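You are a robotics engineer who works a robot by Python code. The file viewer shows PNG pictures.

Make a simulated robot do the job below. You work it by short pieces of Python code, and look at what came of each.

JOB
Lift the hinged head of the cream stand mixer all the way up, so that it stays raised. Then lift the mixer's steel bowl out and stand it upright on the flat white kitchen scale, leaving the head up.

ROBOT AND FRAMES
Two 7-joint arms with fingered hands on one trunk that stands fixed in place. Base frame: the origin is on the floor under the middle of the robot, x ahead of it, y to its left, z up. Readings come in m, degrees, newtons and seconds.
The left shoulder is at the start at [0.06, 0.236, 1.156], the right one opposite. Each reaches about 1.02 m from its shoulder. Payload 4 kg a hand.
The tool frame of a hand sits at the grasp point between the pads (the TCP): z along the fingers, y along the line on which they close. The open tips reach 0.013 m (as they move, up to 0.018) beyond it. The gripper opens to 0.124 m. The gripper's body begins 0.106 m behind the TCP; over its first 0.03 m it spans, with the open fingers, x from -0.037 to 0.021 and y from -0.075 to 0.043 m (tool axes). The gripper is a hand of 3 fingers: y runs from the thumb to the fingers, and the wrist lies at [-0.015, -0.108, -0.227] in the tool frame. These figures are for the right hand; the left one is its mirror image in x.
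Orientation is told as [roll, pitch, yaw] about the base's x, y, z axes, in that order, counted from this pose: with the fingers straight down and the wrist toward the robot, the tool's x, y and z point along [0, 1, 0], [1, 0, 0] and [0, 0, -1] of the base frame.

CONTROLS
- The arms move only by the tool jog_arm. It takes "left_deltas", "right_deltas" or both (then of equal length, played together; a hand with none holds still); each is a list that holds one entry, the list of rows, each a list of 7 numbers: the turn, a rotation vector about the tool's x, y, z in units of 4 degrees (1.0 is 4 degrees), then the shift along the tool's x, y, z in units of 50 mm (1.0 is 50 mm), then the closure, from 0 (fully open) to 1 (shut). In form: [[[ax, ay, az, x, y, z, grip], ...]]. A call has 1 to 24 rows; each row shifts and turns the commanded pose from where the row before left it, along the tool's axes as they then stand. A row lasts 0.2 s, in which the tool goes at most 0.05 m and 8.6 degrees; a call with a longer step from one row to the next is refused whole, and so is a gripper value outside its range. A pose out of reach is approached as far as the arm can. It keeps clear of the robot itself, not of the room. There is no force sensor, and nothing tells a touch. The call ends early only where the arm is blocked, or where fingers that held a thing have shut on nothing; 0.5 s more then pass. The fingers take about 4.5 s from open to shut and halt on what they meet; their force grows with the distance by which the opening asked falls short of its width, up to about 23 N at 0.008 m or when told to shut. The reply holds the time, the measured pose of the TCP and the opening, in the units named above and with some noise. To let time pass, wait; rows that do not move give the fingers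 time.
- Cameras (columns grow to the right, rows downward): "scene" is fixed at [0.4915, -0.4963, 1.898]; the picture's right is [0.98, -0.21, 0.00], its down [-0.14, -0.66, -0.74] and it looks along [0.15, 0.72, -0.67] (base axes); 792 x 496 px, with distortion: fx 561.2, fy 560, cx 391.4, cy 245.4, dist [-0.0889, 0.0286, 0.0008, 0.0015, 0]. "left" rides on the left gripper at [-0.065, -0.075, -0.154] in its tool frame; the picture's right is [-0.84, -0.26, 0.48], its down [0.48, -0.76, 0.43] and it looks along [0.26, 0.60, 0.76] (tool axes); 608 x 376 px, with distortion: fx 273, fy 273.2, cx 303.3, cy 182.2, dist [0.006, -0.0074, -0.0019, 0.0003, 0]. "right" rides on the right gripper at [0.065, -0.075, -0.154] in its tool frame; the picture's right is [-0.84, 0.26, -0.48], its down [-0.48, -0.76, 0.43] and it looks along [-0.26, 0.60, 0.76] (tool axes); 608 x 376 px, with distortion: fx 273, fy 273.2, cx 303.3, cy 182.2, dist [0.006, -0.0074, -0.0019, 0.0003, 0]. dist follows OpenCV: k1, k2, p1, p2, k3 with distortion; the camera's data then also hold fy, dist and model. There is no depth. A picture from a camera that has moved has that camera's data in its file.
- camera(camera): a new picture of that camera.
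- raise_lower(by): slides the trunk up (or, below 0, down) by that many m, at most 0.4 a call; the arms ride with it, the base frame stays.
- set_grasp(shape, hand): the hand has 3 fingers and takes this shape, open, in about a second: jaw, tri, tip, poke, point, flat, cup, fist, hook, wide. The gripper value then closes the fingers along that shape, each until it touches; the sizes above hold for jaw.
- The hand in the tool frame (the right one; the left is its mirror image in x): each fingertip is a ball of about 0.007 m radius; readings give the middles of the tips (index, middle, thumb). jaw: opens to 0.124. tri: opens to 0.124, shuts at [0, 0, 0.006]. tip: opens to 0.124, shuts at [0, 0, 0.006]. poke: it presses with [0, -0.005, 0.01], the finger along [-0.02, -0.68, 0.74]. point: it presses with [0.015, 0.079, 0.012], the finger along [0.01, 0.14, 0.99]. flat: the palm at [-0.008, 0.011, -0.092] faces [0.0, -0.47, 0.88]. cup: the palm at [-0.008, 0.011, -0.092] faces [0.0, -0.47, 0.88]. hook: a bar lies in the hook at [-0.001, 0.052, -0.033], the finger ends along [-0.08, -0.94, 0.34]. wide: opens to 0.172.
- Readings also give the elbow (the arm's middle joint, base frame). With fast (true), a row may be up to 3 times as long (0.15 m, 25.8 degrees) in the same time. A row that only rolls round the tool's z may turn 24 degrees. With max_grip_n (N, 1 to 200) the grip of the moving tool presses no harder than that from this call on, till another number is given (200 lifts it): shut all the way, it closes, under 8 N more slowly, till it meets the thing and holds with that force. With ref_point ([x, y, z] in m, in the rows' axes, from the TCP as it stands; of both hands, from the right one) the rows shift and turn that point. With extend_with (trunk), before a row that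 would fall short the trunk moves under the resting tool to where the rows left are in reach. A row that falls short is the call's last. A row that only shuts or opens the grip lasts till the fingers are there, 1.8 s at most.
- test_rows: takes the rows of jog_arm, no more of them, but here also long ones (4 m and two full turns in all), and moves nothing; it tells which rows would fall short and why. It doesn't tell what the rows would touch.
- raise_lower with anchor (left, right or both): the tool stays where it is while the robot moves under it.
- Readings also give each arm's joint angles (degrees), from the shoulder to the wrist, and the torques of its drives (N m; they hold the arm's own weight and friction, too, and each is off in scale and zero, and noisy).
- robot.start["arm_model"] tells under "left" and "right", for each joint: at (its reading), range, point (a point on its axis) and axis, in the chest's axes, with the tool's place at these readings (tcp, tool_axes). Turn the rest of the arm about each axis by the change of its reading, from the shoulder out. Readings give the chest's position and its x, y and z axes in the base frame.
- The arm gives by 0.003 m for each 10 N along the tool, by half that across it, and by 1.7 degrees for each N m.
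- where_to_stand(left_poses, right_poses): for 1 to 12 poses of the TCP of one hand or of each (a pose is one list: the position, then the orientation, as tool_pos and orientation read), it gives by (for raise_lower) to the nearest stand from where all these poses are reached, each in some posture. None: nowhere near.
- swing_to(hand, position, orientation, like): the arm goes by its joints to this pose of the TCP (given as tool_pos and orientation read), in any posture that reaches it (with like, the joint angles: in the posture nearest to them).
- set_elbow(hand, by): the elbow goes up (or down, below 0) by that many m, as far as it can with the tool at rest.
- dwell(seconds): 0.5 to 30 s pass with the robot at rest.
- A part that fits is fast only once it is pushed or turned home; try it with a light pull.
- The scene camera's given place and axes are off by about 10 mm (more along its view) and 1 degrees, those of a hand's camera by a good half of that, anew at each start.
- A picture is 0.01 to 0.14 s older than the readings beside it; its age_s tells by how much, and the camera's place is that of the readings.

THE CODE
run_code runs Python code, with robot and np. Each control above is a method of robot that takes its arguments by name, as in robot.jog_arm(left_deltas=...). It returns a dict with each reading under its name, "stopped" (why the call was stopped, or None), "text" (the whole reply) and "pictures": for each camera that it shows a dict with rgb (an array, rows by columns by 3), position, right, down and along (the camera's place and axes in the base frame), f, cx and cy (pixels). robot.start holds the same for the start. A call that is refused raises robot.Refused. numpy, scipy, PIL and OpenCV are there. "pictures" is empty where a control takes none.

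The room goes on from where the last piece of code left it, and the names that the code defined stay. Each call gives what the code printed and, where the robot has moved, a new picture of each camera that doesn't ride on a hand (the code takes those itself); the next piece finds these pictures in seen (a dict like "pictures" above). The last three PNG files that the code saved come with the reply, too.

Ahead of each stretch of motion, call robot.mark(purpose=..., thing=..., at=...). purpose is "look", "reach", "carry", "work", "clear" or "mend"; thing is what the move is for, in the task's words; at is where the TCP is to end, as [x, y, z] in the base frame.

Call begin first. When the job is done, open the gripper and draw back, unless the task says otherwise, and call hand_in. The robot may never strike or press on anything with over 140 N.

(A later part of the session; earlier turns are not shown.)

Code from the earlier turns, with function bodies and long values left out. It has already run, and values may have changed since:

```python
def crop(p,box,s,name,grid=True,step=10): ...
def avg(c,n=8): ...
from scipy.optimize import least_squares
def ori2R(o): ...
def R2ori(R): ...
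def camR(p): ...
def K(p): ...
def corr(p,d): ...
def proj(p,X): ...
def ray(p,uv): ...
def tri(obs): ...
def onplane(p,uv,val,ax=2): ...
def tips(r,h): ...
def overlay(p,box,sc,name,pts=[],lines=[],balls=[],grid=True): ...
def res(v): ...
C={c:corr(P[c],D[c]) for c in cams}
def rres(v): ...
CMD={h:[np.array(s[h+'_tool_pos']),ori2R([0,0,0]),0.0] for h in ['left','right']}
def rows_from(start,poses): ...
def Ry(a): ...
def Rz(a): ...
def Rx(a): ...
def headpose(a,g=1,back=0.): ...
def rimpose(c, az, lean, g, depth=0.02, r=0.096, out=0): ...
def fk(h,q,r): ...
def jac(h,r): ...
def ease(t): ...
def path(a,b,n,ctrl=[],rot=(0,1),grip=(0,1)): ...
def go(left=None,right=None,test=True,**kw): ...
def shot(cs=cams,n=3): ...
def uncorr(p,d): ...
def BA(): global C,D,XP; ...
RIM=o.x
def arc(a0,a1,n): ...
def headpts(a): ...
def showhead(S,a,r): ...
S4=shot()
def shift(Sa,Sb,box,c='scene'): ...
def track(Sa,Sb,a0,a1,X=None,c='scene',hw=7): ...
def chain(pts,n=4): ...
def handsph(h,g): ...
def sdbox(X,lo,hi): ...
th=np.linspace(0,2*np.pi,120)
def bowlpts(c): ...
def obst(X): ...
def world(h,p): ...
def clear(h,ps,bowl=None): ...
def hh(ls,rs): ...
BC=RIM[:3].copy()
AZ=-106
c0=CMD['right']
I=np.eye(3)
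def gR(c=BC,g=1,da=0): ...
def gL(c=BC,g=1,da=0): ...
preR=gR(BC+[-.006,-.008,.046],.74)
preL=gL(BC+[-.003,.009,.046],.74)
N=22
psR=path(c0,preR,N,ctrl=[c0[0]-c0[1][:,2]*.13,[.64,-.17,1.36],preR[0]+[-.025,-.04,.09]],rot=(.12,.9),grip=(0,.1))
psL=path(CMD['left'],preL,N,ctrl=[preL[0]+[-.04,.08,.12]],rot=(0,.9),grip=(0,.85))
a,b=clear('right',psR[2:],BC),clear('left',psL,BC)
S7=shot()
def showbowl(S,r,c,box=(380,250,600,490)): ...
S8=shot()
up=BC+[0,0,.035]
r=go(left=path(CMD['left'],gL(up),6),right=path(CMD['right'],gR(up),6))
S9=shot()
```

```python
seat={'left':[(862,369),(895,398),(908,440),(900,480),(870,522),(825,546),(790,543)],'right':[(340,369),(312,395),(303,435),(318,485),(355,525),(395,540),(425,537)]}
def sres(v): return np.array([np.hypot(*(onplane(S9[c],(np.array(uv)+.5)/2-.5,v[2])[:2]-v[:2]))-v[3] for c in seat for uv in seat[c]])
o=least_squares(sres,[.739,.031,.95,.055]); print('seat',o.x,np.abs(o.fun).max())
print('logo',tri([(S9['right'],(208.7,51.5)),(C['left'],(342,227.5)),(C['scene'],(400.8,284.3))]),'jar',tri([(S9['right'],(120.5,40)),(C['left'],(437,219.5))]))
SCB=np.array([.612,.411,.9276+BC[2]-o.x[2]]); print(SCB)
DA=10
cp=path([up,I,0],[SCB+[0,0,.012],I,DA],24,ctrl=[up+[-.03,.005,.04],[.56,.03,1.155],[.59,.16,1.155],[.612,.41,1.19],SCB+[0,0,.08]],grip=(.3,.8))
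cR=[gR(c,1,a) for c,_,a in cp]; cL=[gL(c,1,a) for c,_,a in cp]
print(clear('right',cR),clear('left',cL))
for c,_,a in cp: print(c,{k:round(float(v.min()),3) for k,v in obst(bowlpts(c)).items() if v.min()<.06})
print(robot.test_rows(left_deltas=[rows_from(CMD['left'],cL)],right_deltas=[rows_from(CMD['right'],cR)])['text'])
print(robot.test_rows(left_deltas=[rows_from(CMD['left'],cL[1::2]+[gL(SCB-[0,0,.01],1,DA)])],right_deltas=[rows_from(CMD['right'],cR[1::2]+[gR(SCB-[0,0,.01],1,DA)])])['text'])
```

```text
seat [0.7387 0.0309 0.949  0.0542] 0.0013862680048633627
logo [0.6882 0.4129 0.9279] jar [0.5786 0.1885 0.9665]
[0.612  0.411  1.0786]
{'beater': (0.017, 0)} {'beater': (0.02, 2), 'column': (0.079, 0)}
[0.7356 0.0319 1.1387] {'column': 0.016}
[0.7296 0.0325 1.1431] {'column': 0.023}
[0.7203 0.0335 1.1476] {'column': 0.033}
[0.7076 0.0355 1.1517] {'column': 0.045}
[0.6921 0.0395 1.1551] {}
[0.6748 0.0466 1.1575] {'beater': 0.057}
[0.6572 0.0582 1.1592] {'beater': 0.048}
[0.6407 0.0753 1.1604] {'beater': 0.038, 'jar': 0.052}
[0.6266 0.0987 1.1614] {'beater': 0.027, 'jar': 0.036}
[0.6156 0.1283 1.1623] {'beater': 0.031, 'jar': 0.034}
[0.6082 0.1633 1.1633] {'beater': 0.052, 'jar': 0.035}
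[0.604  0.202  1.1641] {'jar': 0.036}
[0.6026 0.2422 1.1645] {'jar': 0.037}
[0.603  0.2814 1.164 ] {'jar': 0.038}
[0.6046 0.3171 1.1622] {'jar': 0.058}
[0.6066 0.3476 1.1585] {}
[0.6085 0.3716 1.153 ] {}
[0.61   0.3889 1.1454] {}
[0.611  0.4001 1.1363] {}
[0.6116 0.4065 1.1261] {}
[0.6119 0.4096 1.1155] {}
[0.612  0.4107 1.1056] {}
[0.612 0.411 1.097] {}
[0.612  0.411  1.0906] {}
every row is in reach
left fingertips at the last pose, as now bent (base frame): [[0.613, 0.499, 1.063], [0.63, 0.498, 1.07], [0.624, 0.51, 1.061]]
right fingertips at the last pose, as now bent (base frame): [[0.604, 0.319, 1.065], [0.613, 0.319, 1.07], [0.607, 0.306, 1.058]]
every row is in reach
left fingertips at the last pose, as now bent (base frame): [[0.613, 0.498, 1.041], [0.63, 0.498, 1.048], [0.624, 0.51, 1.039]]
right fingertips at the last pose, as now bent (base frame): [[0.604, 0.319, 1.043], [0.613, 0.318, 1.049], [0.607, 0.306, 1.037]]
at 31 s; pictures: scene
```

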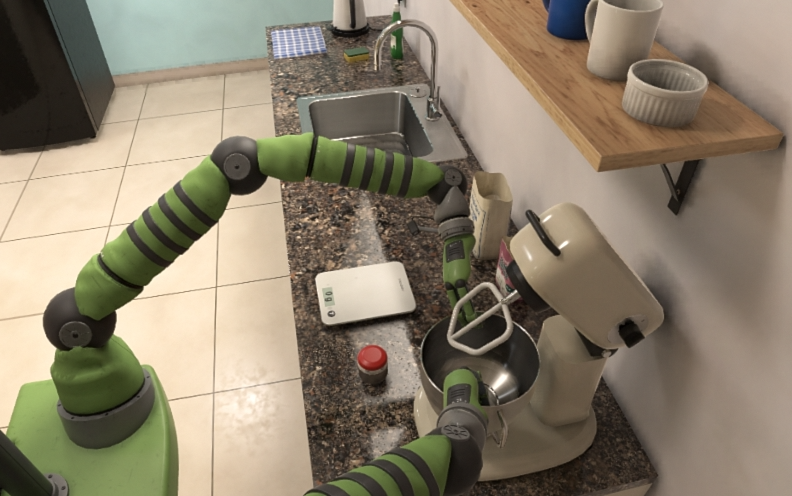

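```python
robot.mark(purpose='carry',thing="mixer's steel bowl",at=gR(SCB,1,DA)[0].tolist())
r=go(left=cL,right=cR)
S10=shot(); showbowl(S10,r,cp[-1][0],box=(280,160,480,400))
```

```text
left [0.6206, 0.5101, 1.0677] [24.8, -15.6, -103.1] err [-0.0016  0.0021 -0.0009] [-0.1  0.2 -0.1] w 0.0026 [[-0.0077, 0.0087, 0.0052], [0.0095, 0.0075, 0.0045], [-0.0003, -0.0052, 0.0075]] 
  q [41.9, 38.1, 8.6, 66.3, 29.9, 90.5, -148.3] tq [-11.51, -29.81, 3.89, -4.31, 1.17, 2.23, 0.1] elbow [0.2691, 0.503, 1.364]
right [0.6023, 0.3146, 1.0686] [-24.9, -16.0, 91.4] err [ 0.0005  0.0006 -0.    ] [0.5 0.1 0.3] w 0.0037 [[0.0079, 0.0032, 0.0049], [-0.0099, 0.0048, 0.0056], [0.0025, -0.0108, 0.0078]] 
  q [-28.7, 53.4, 17.1, 88.4, -133.8, -3.6, 68.8] tq [-11.39, -18.3, 8.35, -7.74, 0.07, 0.32, 0.05] elbow [0.3583, -0.1444, 1.4105]
t 35.9 stopped None chest [0.0027, 0.0027, 1.1552]
at 36 s; pictures: scene, s.png, l.png, r.png
```

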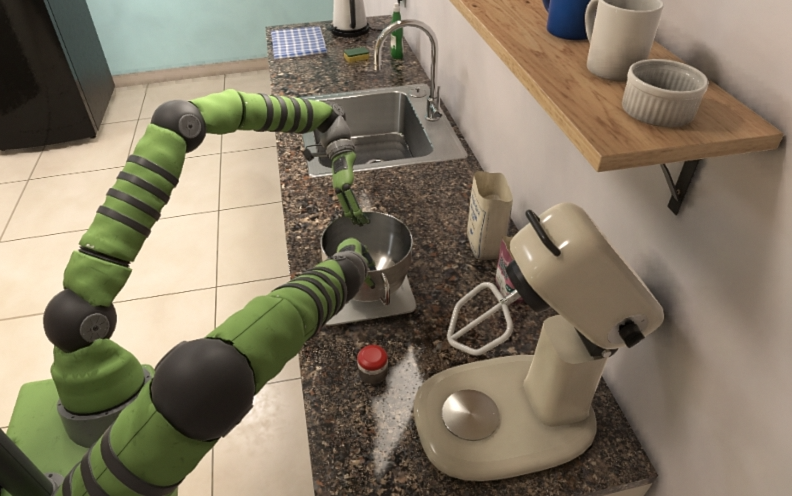

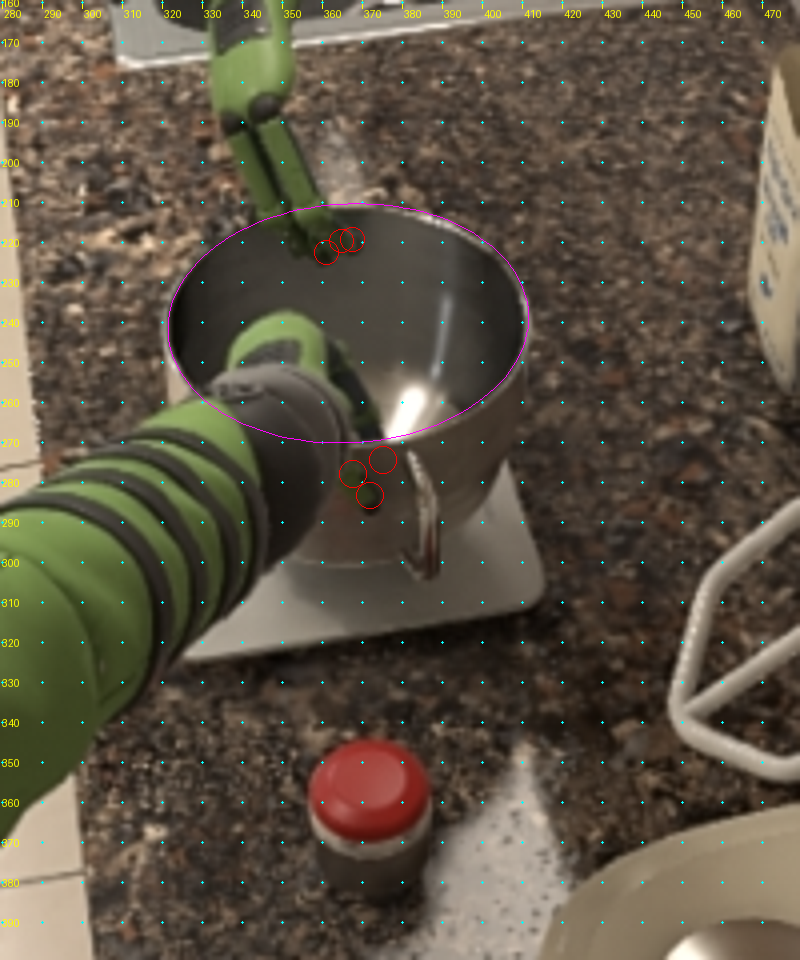

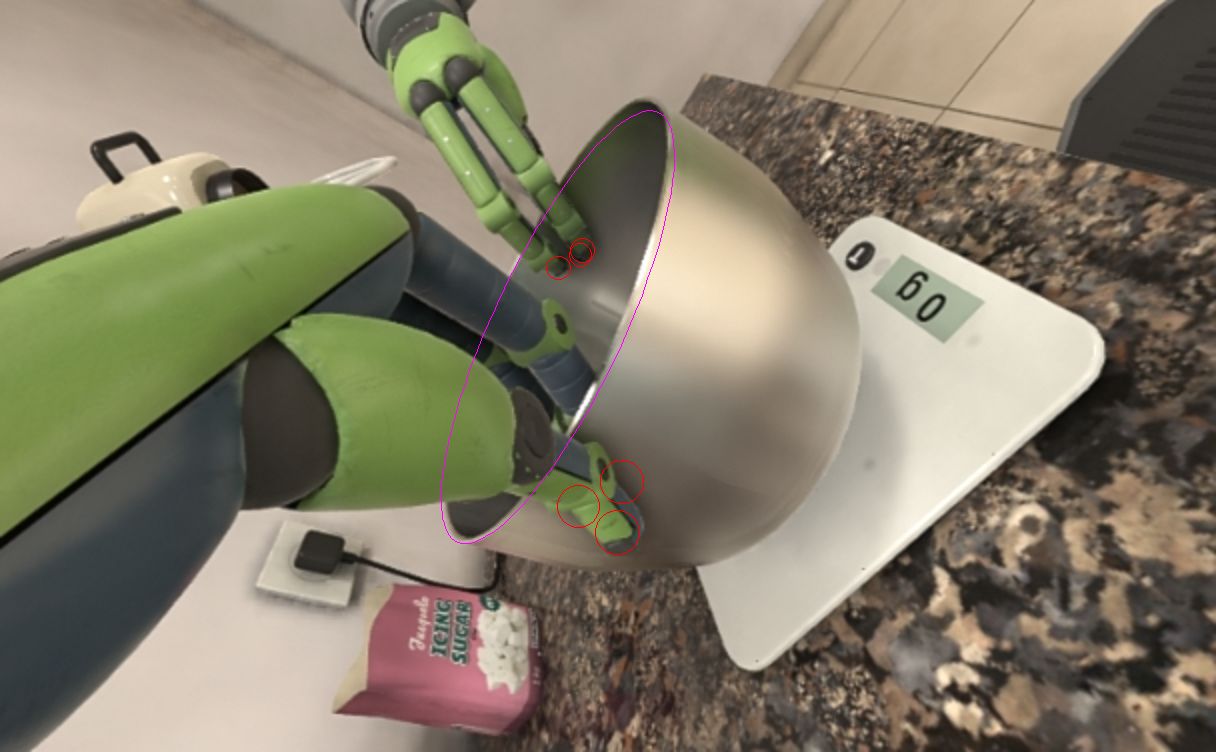

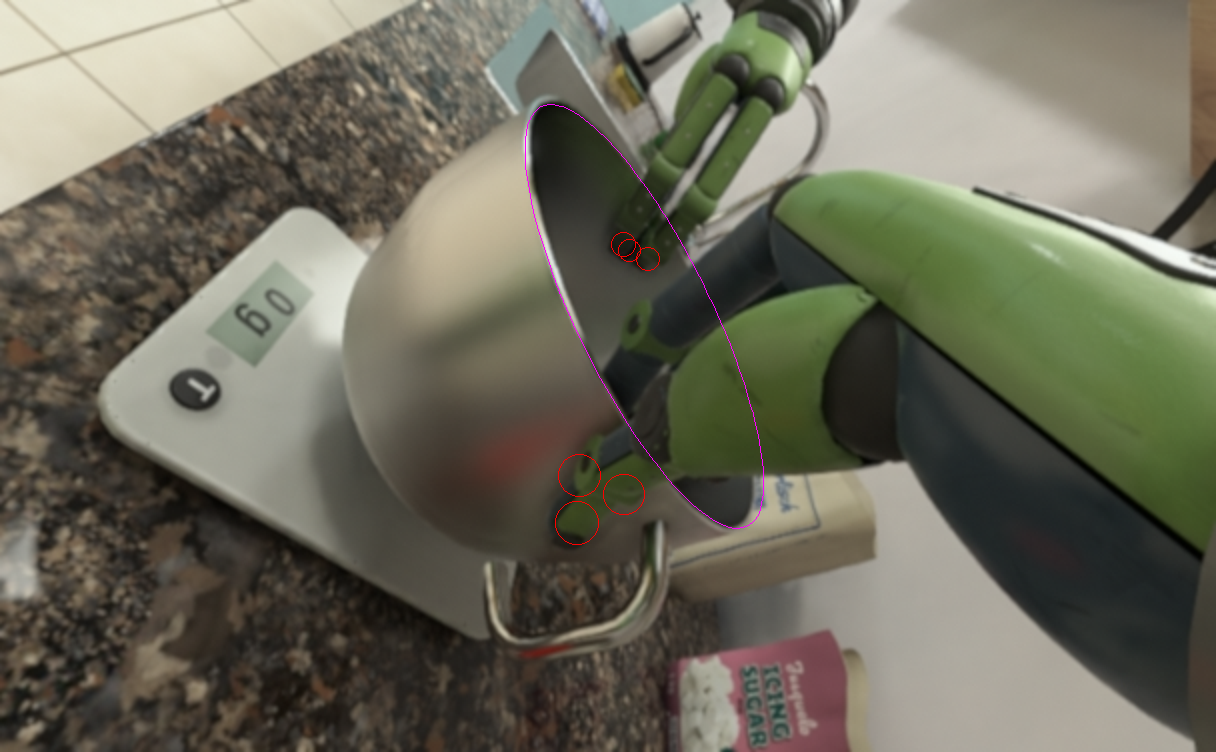

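```python
print('button',tri([(S10['left'],(429.7,127.5)),(S10['right'],(97.3,194.5))]))
c=SCB+[0,0,.0005]
r=go(left=path(CMD['left'],gL(c,1,DA),4),right=path(CMD['right'],gR(c,1,DA),4))
S11=shot(); showbowl(S11,r,c,box=(280,160,480,400))
```

```text
button [0.5123 0.3562 0.9298]
left [0.6208, 0.5111, 1.0559] [24.8, -15.6, -103.1] err [-0.0014  0.0031 -0.0012] [-0.1  0.2 -0.1] w 0.0026 [[-0.0077, 0.0087, 0.0052], [0.0095, 0.0075, 0.0045], [-0.0003, -0.0052, 0.0075]] 
  q [42.2, 38.9, 8.6, 66.4, 29.7, 89.7, -149.1] tq [-12.07, -28.25, 4.32, -4.41, 1.24, 2.39, 0.15] elbow [0.2719, 0.5054, 1.3609]
right [0.6037, 0.3146, 1.0579] [-24.9, -16.0, 91.4] err [0.0019 0.0006 0.0008] [0.5 0.1 0.3] w 0.0037 [[0.0079, 0.0032, 0.0049], [-0.0099, 0.0048, 0.0056], [0.0025, -0.0108, 0.0078]] 
  q [-27.3, 54.6, 18.9, 88.6, -134.0, -2.2, 67.5] tq [-11.36, -18.08, 8.63, -7.75, 0.05, 0.12, 0.04] elbow [0.3629, -0.143, 1.4025]
t 37.3 stopped None chest [0.0026, 0.0027, 1.1553]
at 37 s; pictures: scene, s.png, l.png, r.png
```

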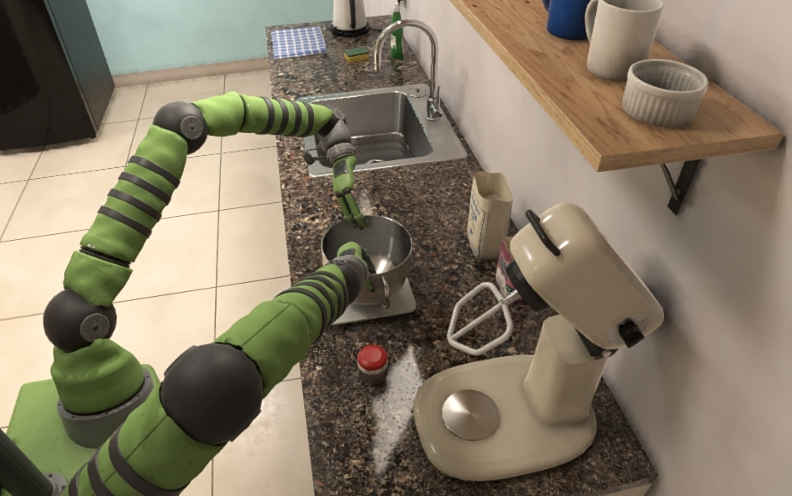

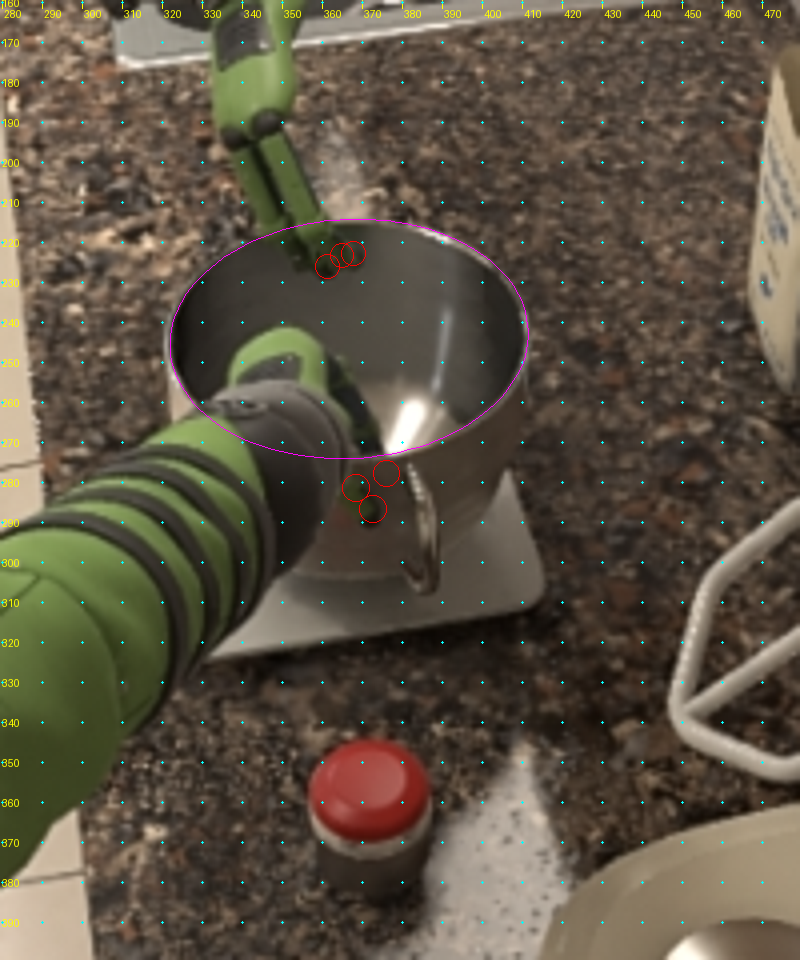

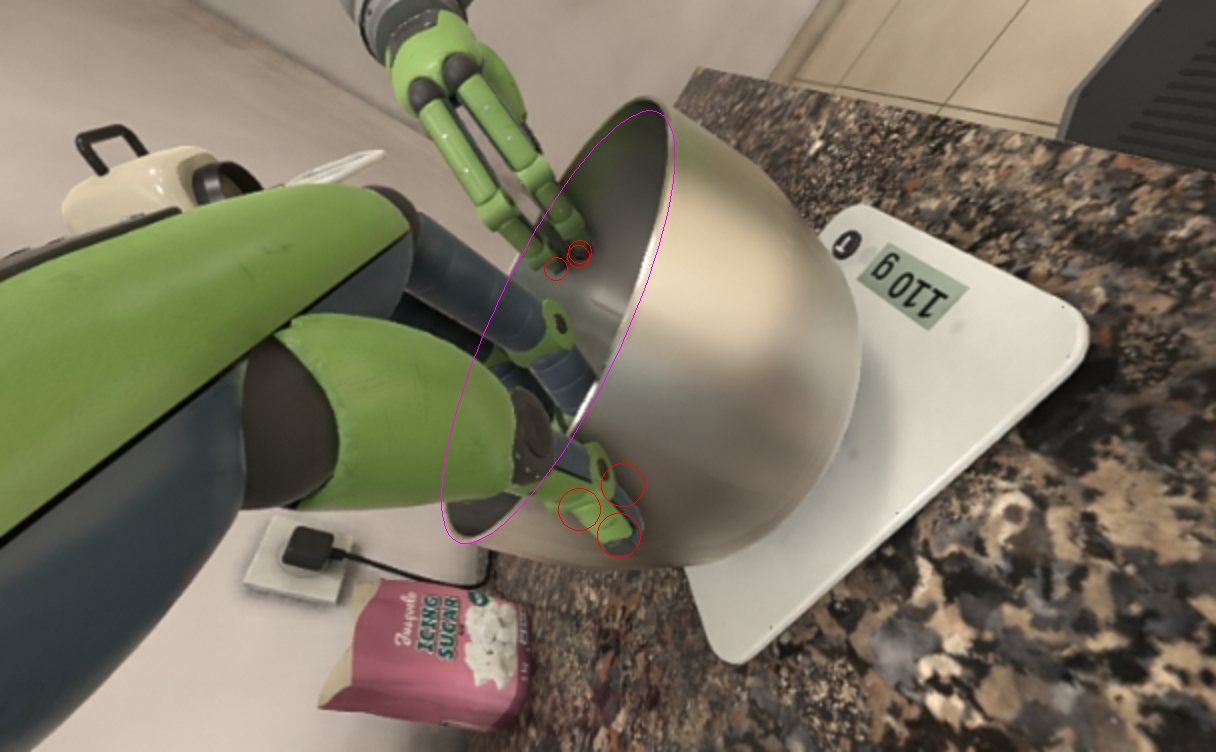

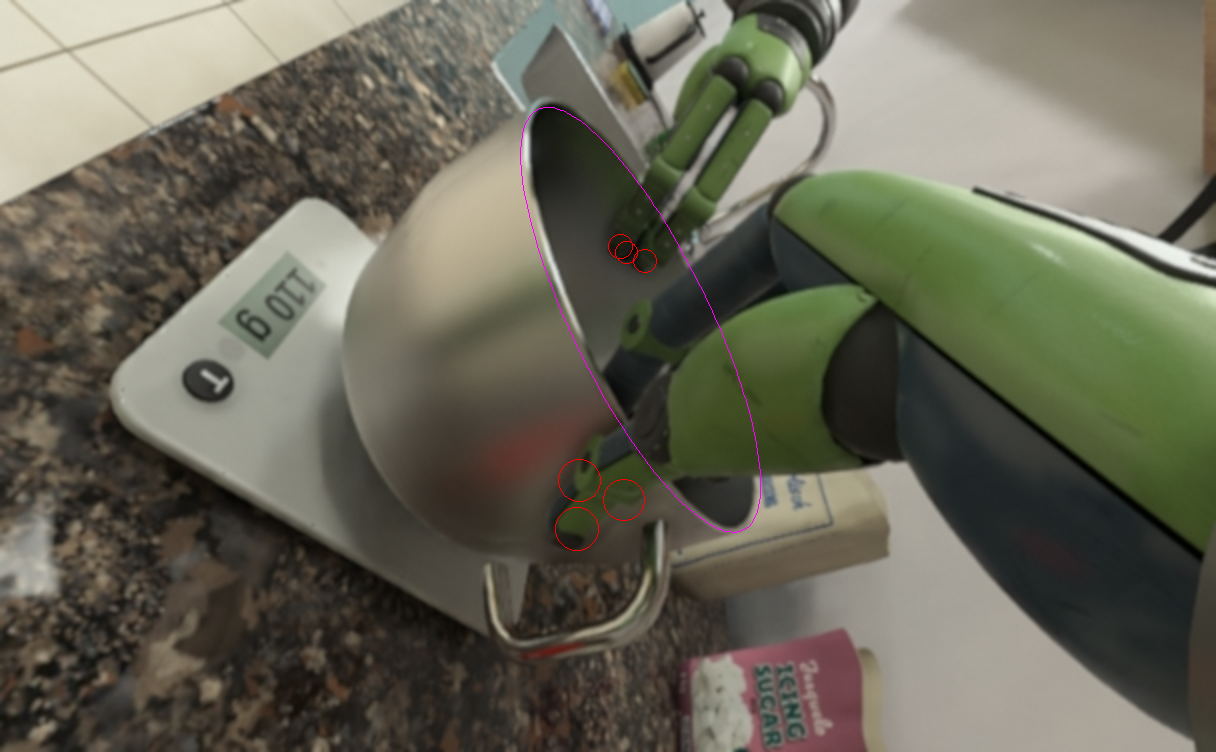

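```python
c=SCB-[0,0,.001]
l0,r0=gL(c,.75,DA),gR(c,.75,DA)
l1=[l0[0]+[-.07,.06,.15],l0[1],0.]; r1=[r0[0]+[-.07,-.08,.15],r0[1],0.]
oL=path(l0,l1,17,ctrl=[l0[0]+[0,0,.1]]); oR=path(r0,r1,17,ctrl=[r0[0]+[0,0,.1]])
a,b=clear('left',oL,SCB),clear('right',oR,SCB); print(a,b,hh(oL,oR))
assert min(v[0] for v in list(a.values())+list(b.values()))>.009
r=go(left=[gL(c,1,DA)],right=[gR(c,1,DA)])
robot.mark(purpose='clear',thing="mixer's steel bowl",at=r1[0].tolist())
r=go(left=[l0]+oL,right=[r0]+oR)
S12=shot(); showbowl(S12,r,SCB,box=(280,160,480,400)); print(track(S4,S12,45,51),track(S7,S12,50.2,50.2))
```

```text
{'bowl': (0.018, 0)} {'bowl': (0.018, 0)} 0.09652557750696193
left [0.6206, 0.511, 1.0558] [24.9, -15.6, -103.1] err [-0.0016  0.003   0.0002] [-0.1  0.1 -0. ] w 0.0026 [[-0.0077, 0.0087, 0.0052], [0.0095, 0.0075, 0.0045], [-0.0003, -0.0052, 0.0075]] 
  q [42.2, 38.9, 8.6, 66.5, 29.8, 89.7, -149.2] tq [-11.38, -27.05, 4.2, -3.6, 1.05, 2.04, 0.12] elbow [0.2719, 0.5054, 1.3609]
right [0.6026, 0.3143, 1.0584] [-24.9, -16.1, 91.6] err [0.0008 0.0003 0.0028] [0.6 0.1 0.5] w 0.0038 [[0.0079, 0.0032, 0.0049], [-0.0099, 0.0048, 0.0056], [0.0025, -0.0108, 0.0078]] 
  q [-27.1, 54.8, 19.1, 88.5, -134.1, -2.2, 67.3] tq [-10.69, -17.15, 8.18, -6.84, -0.06, 0.31, 0.06] elbow [0.3635, -0.1444, 1.4017]
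t 37.9 stopped None chest [0.0023, 0.0025, 1.1553]
left [0.5492, 0.5687, 1.2053] [24.9, -15.6, -103.2] err [-0.003   0.0007 -0.0003] [-0.1  0.1 -0.1] w 0.121 [[-0.0078, 0.0683, 0.0057], [0.0095, 0.0694, 0.0049], [-0.0005, -0.0689, 0.0023]] 
  q [46.9, 29.2, 9.3, 58.1, 31.2, 107.4, -142.7] tq [-7.73, -26.25, 2.14, -4.7, 0.58, 0.56, 0.16] elbow [0.2208, 0.4997, 1.4087]
right [0.5302, 0.2352, 1.2037] [-24.8, -15.4, 91.0] err [-0.0016  0.0012 -0.0019] [-0.1  0.2 -0. ] w 0.1186 [[0.0083, 0.0688, 0.005], [-0.0088, 0.0692, 0.0047], [0.0005, -0.0692, 0.0017]] 
  q [-41.8, 29.8, 1.8, 102.2, -135.6, -13.7, 82.6] tq [-7.11, -13.14, 4.48, -7.38, 0.15, 0.16, 0.04] elbow [0.2309, -0.2023, 1.5151]
t 44.1 stopped None chest [0.0016, 0.0007, 1.1558]
(np.float64(0.7876083452842504), np.float64(50.09999999999948)) (np.float64(0.9989744068364996), np.float64(50.14999999999978))
at 44 s; pictures: scene, s.png, l.png, r.png
```

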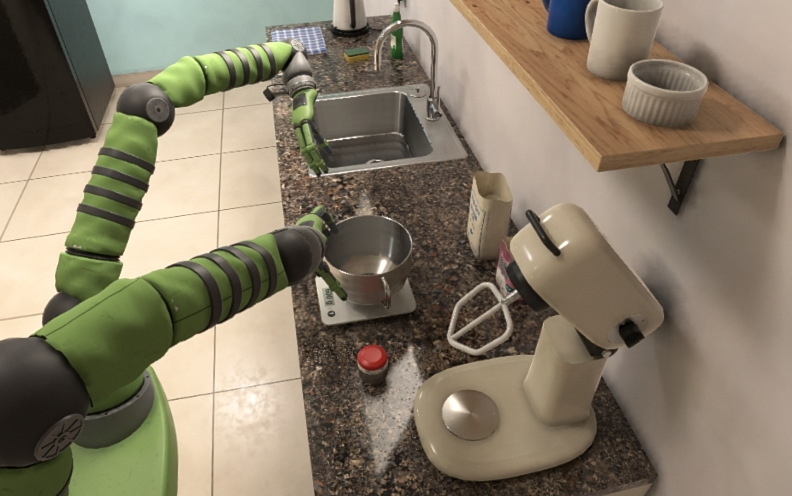

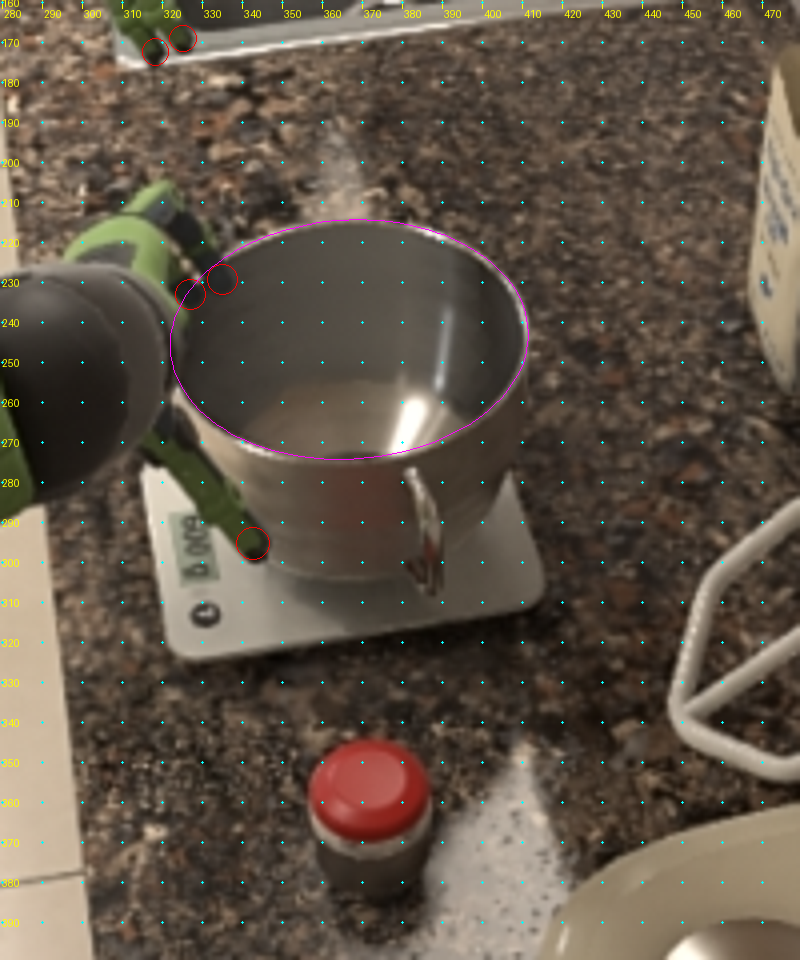

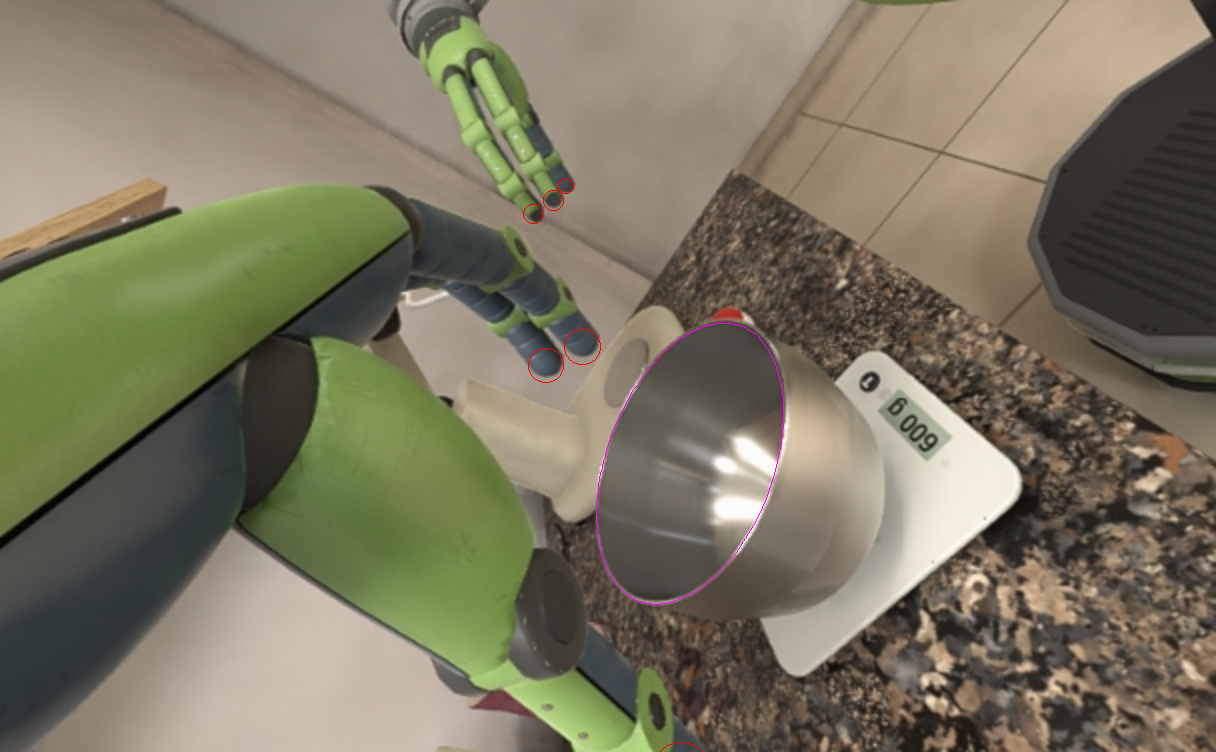

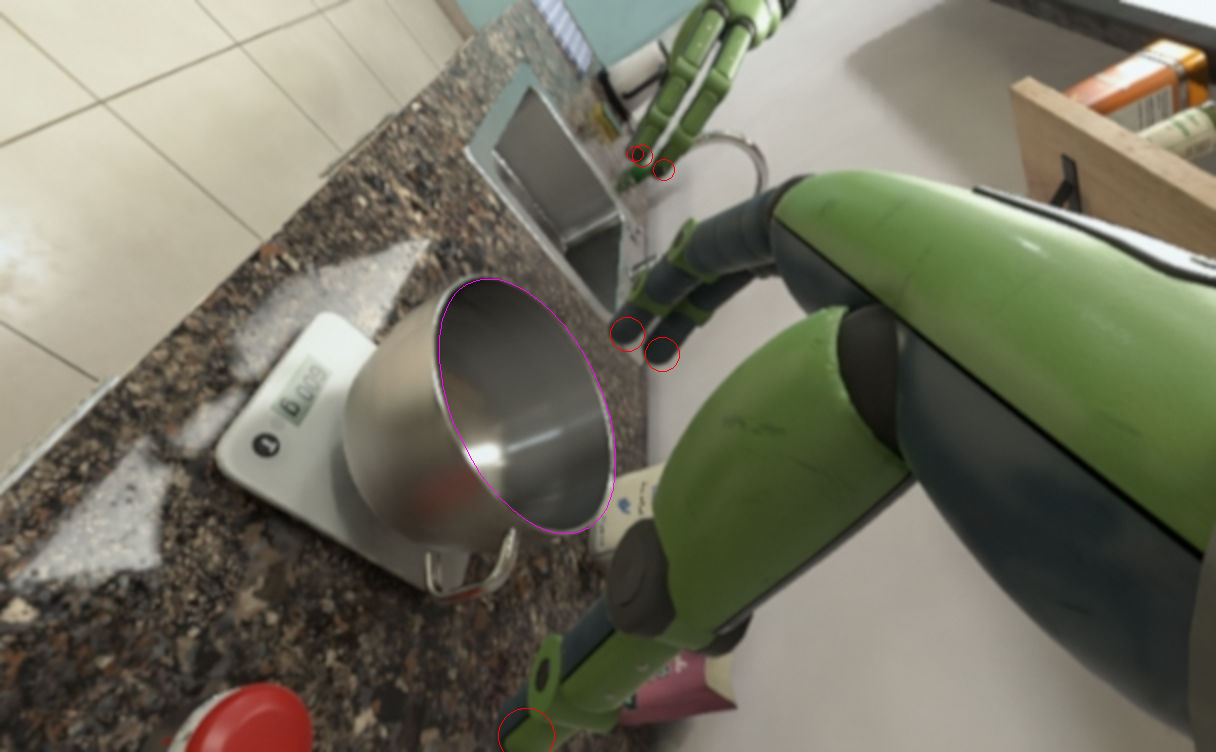

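Request:
hand_in()

```text
Handed in.
```

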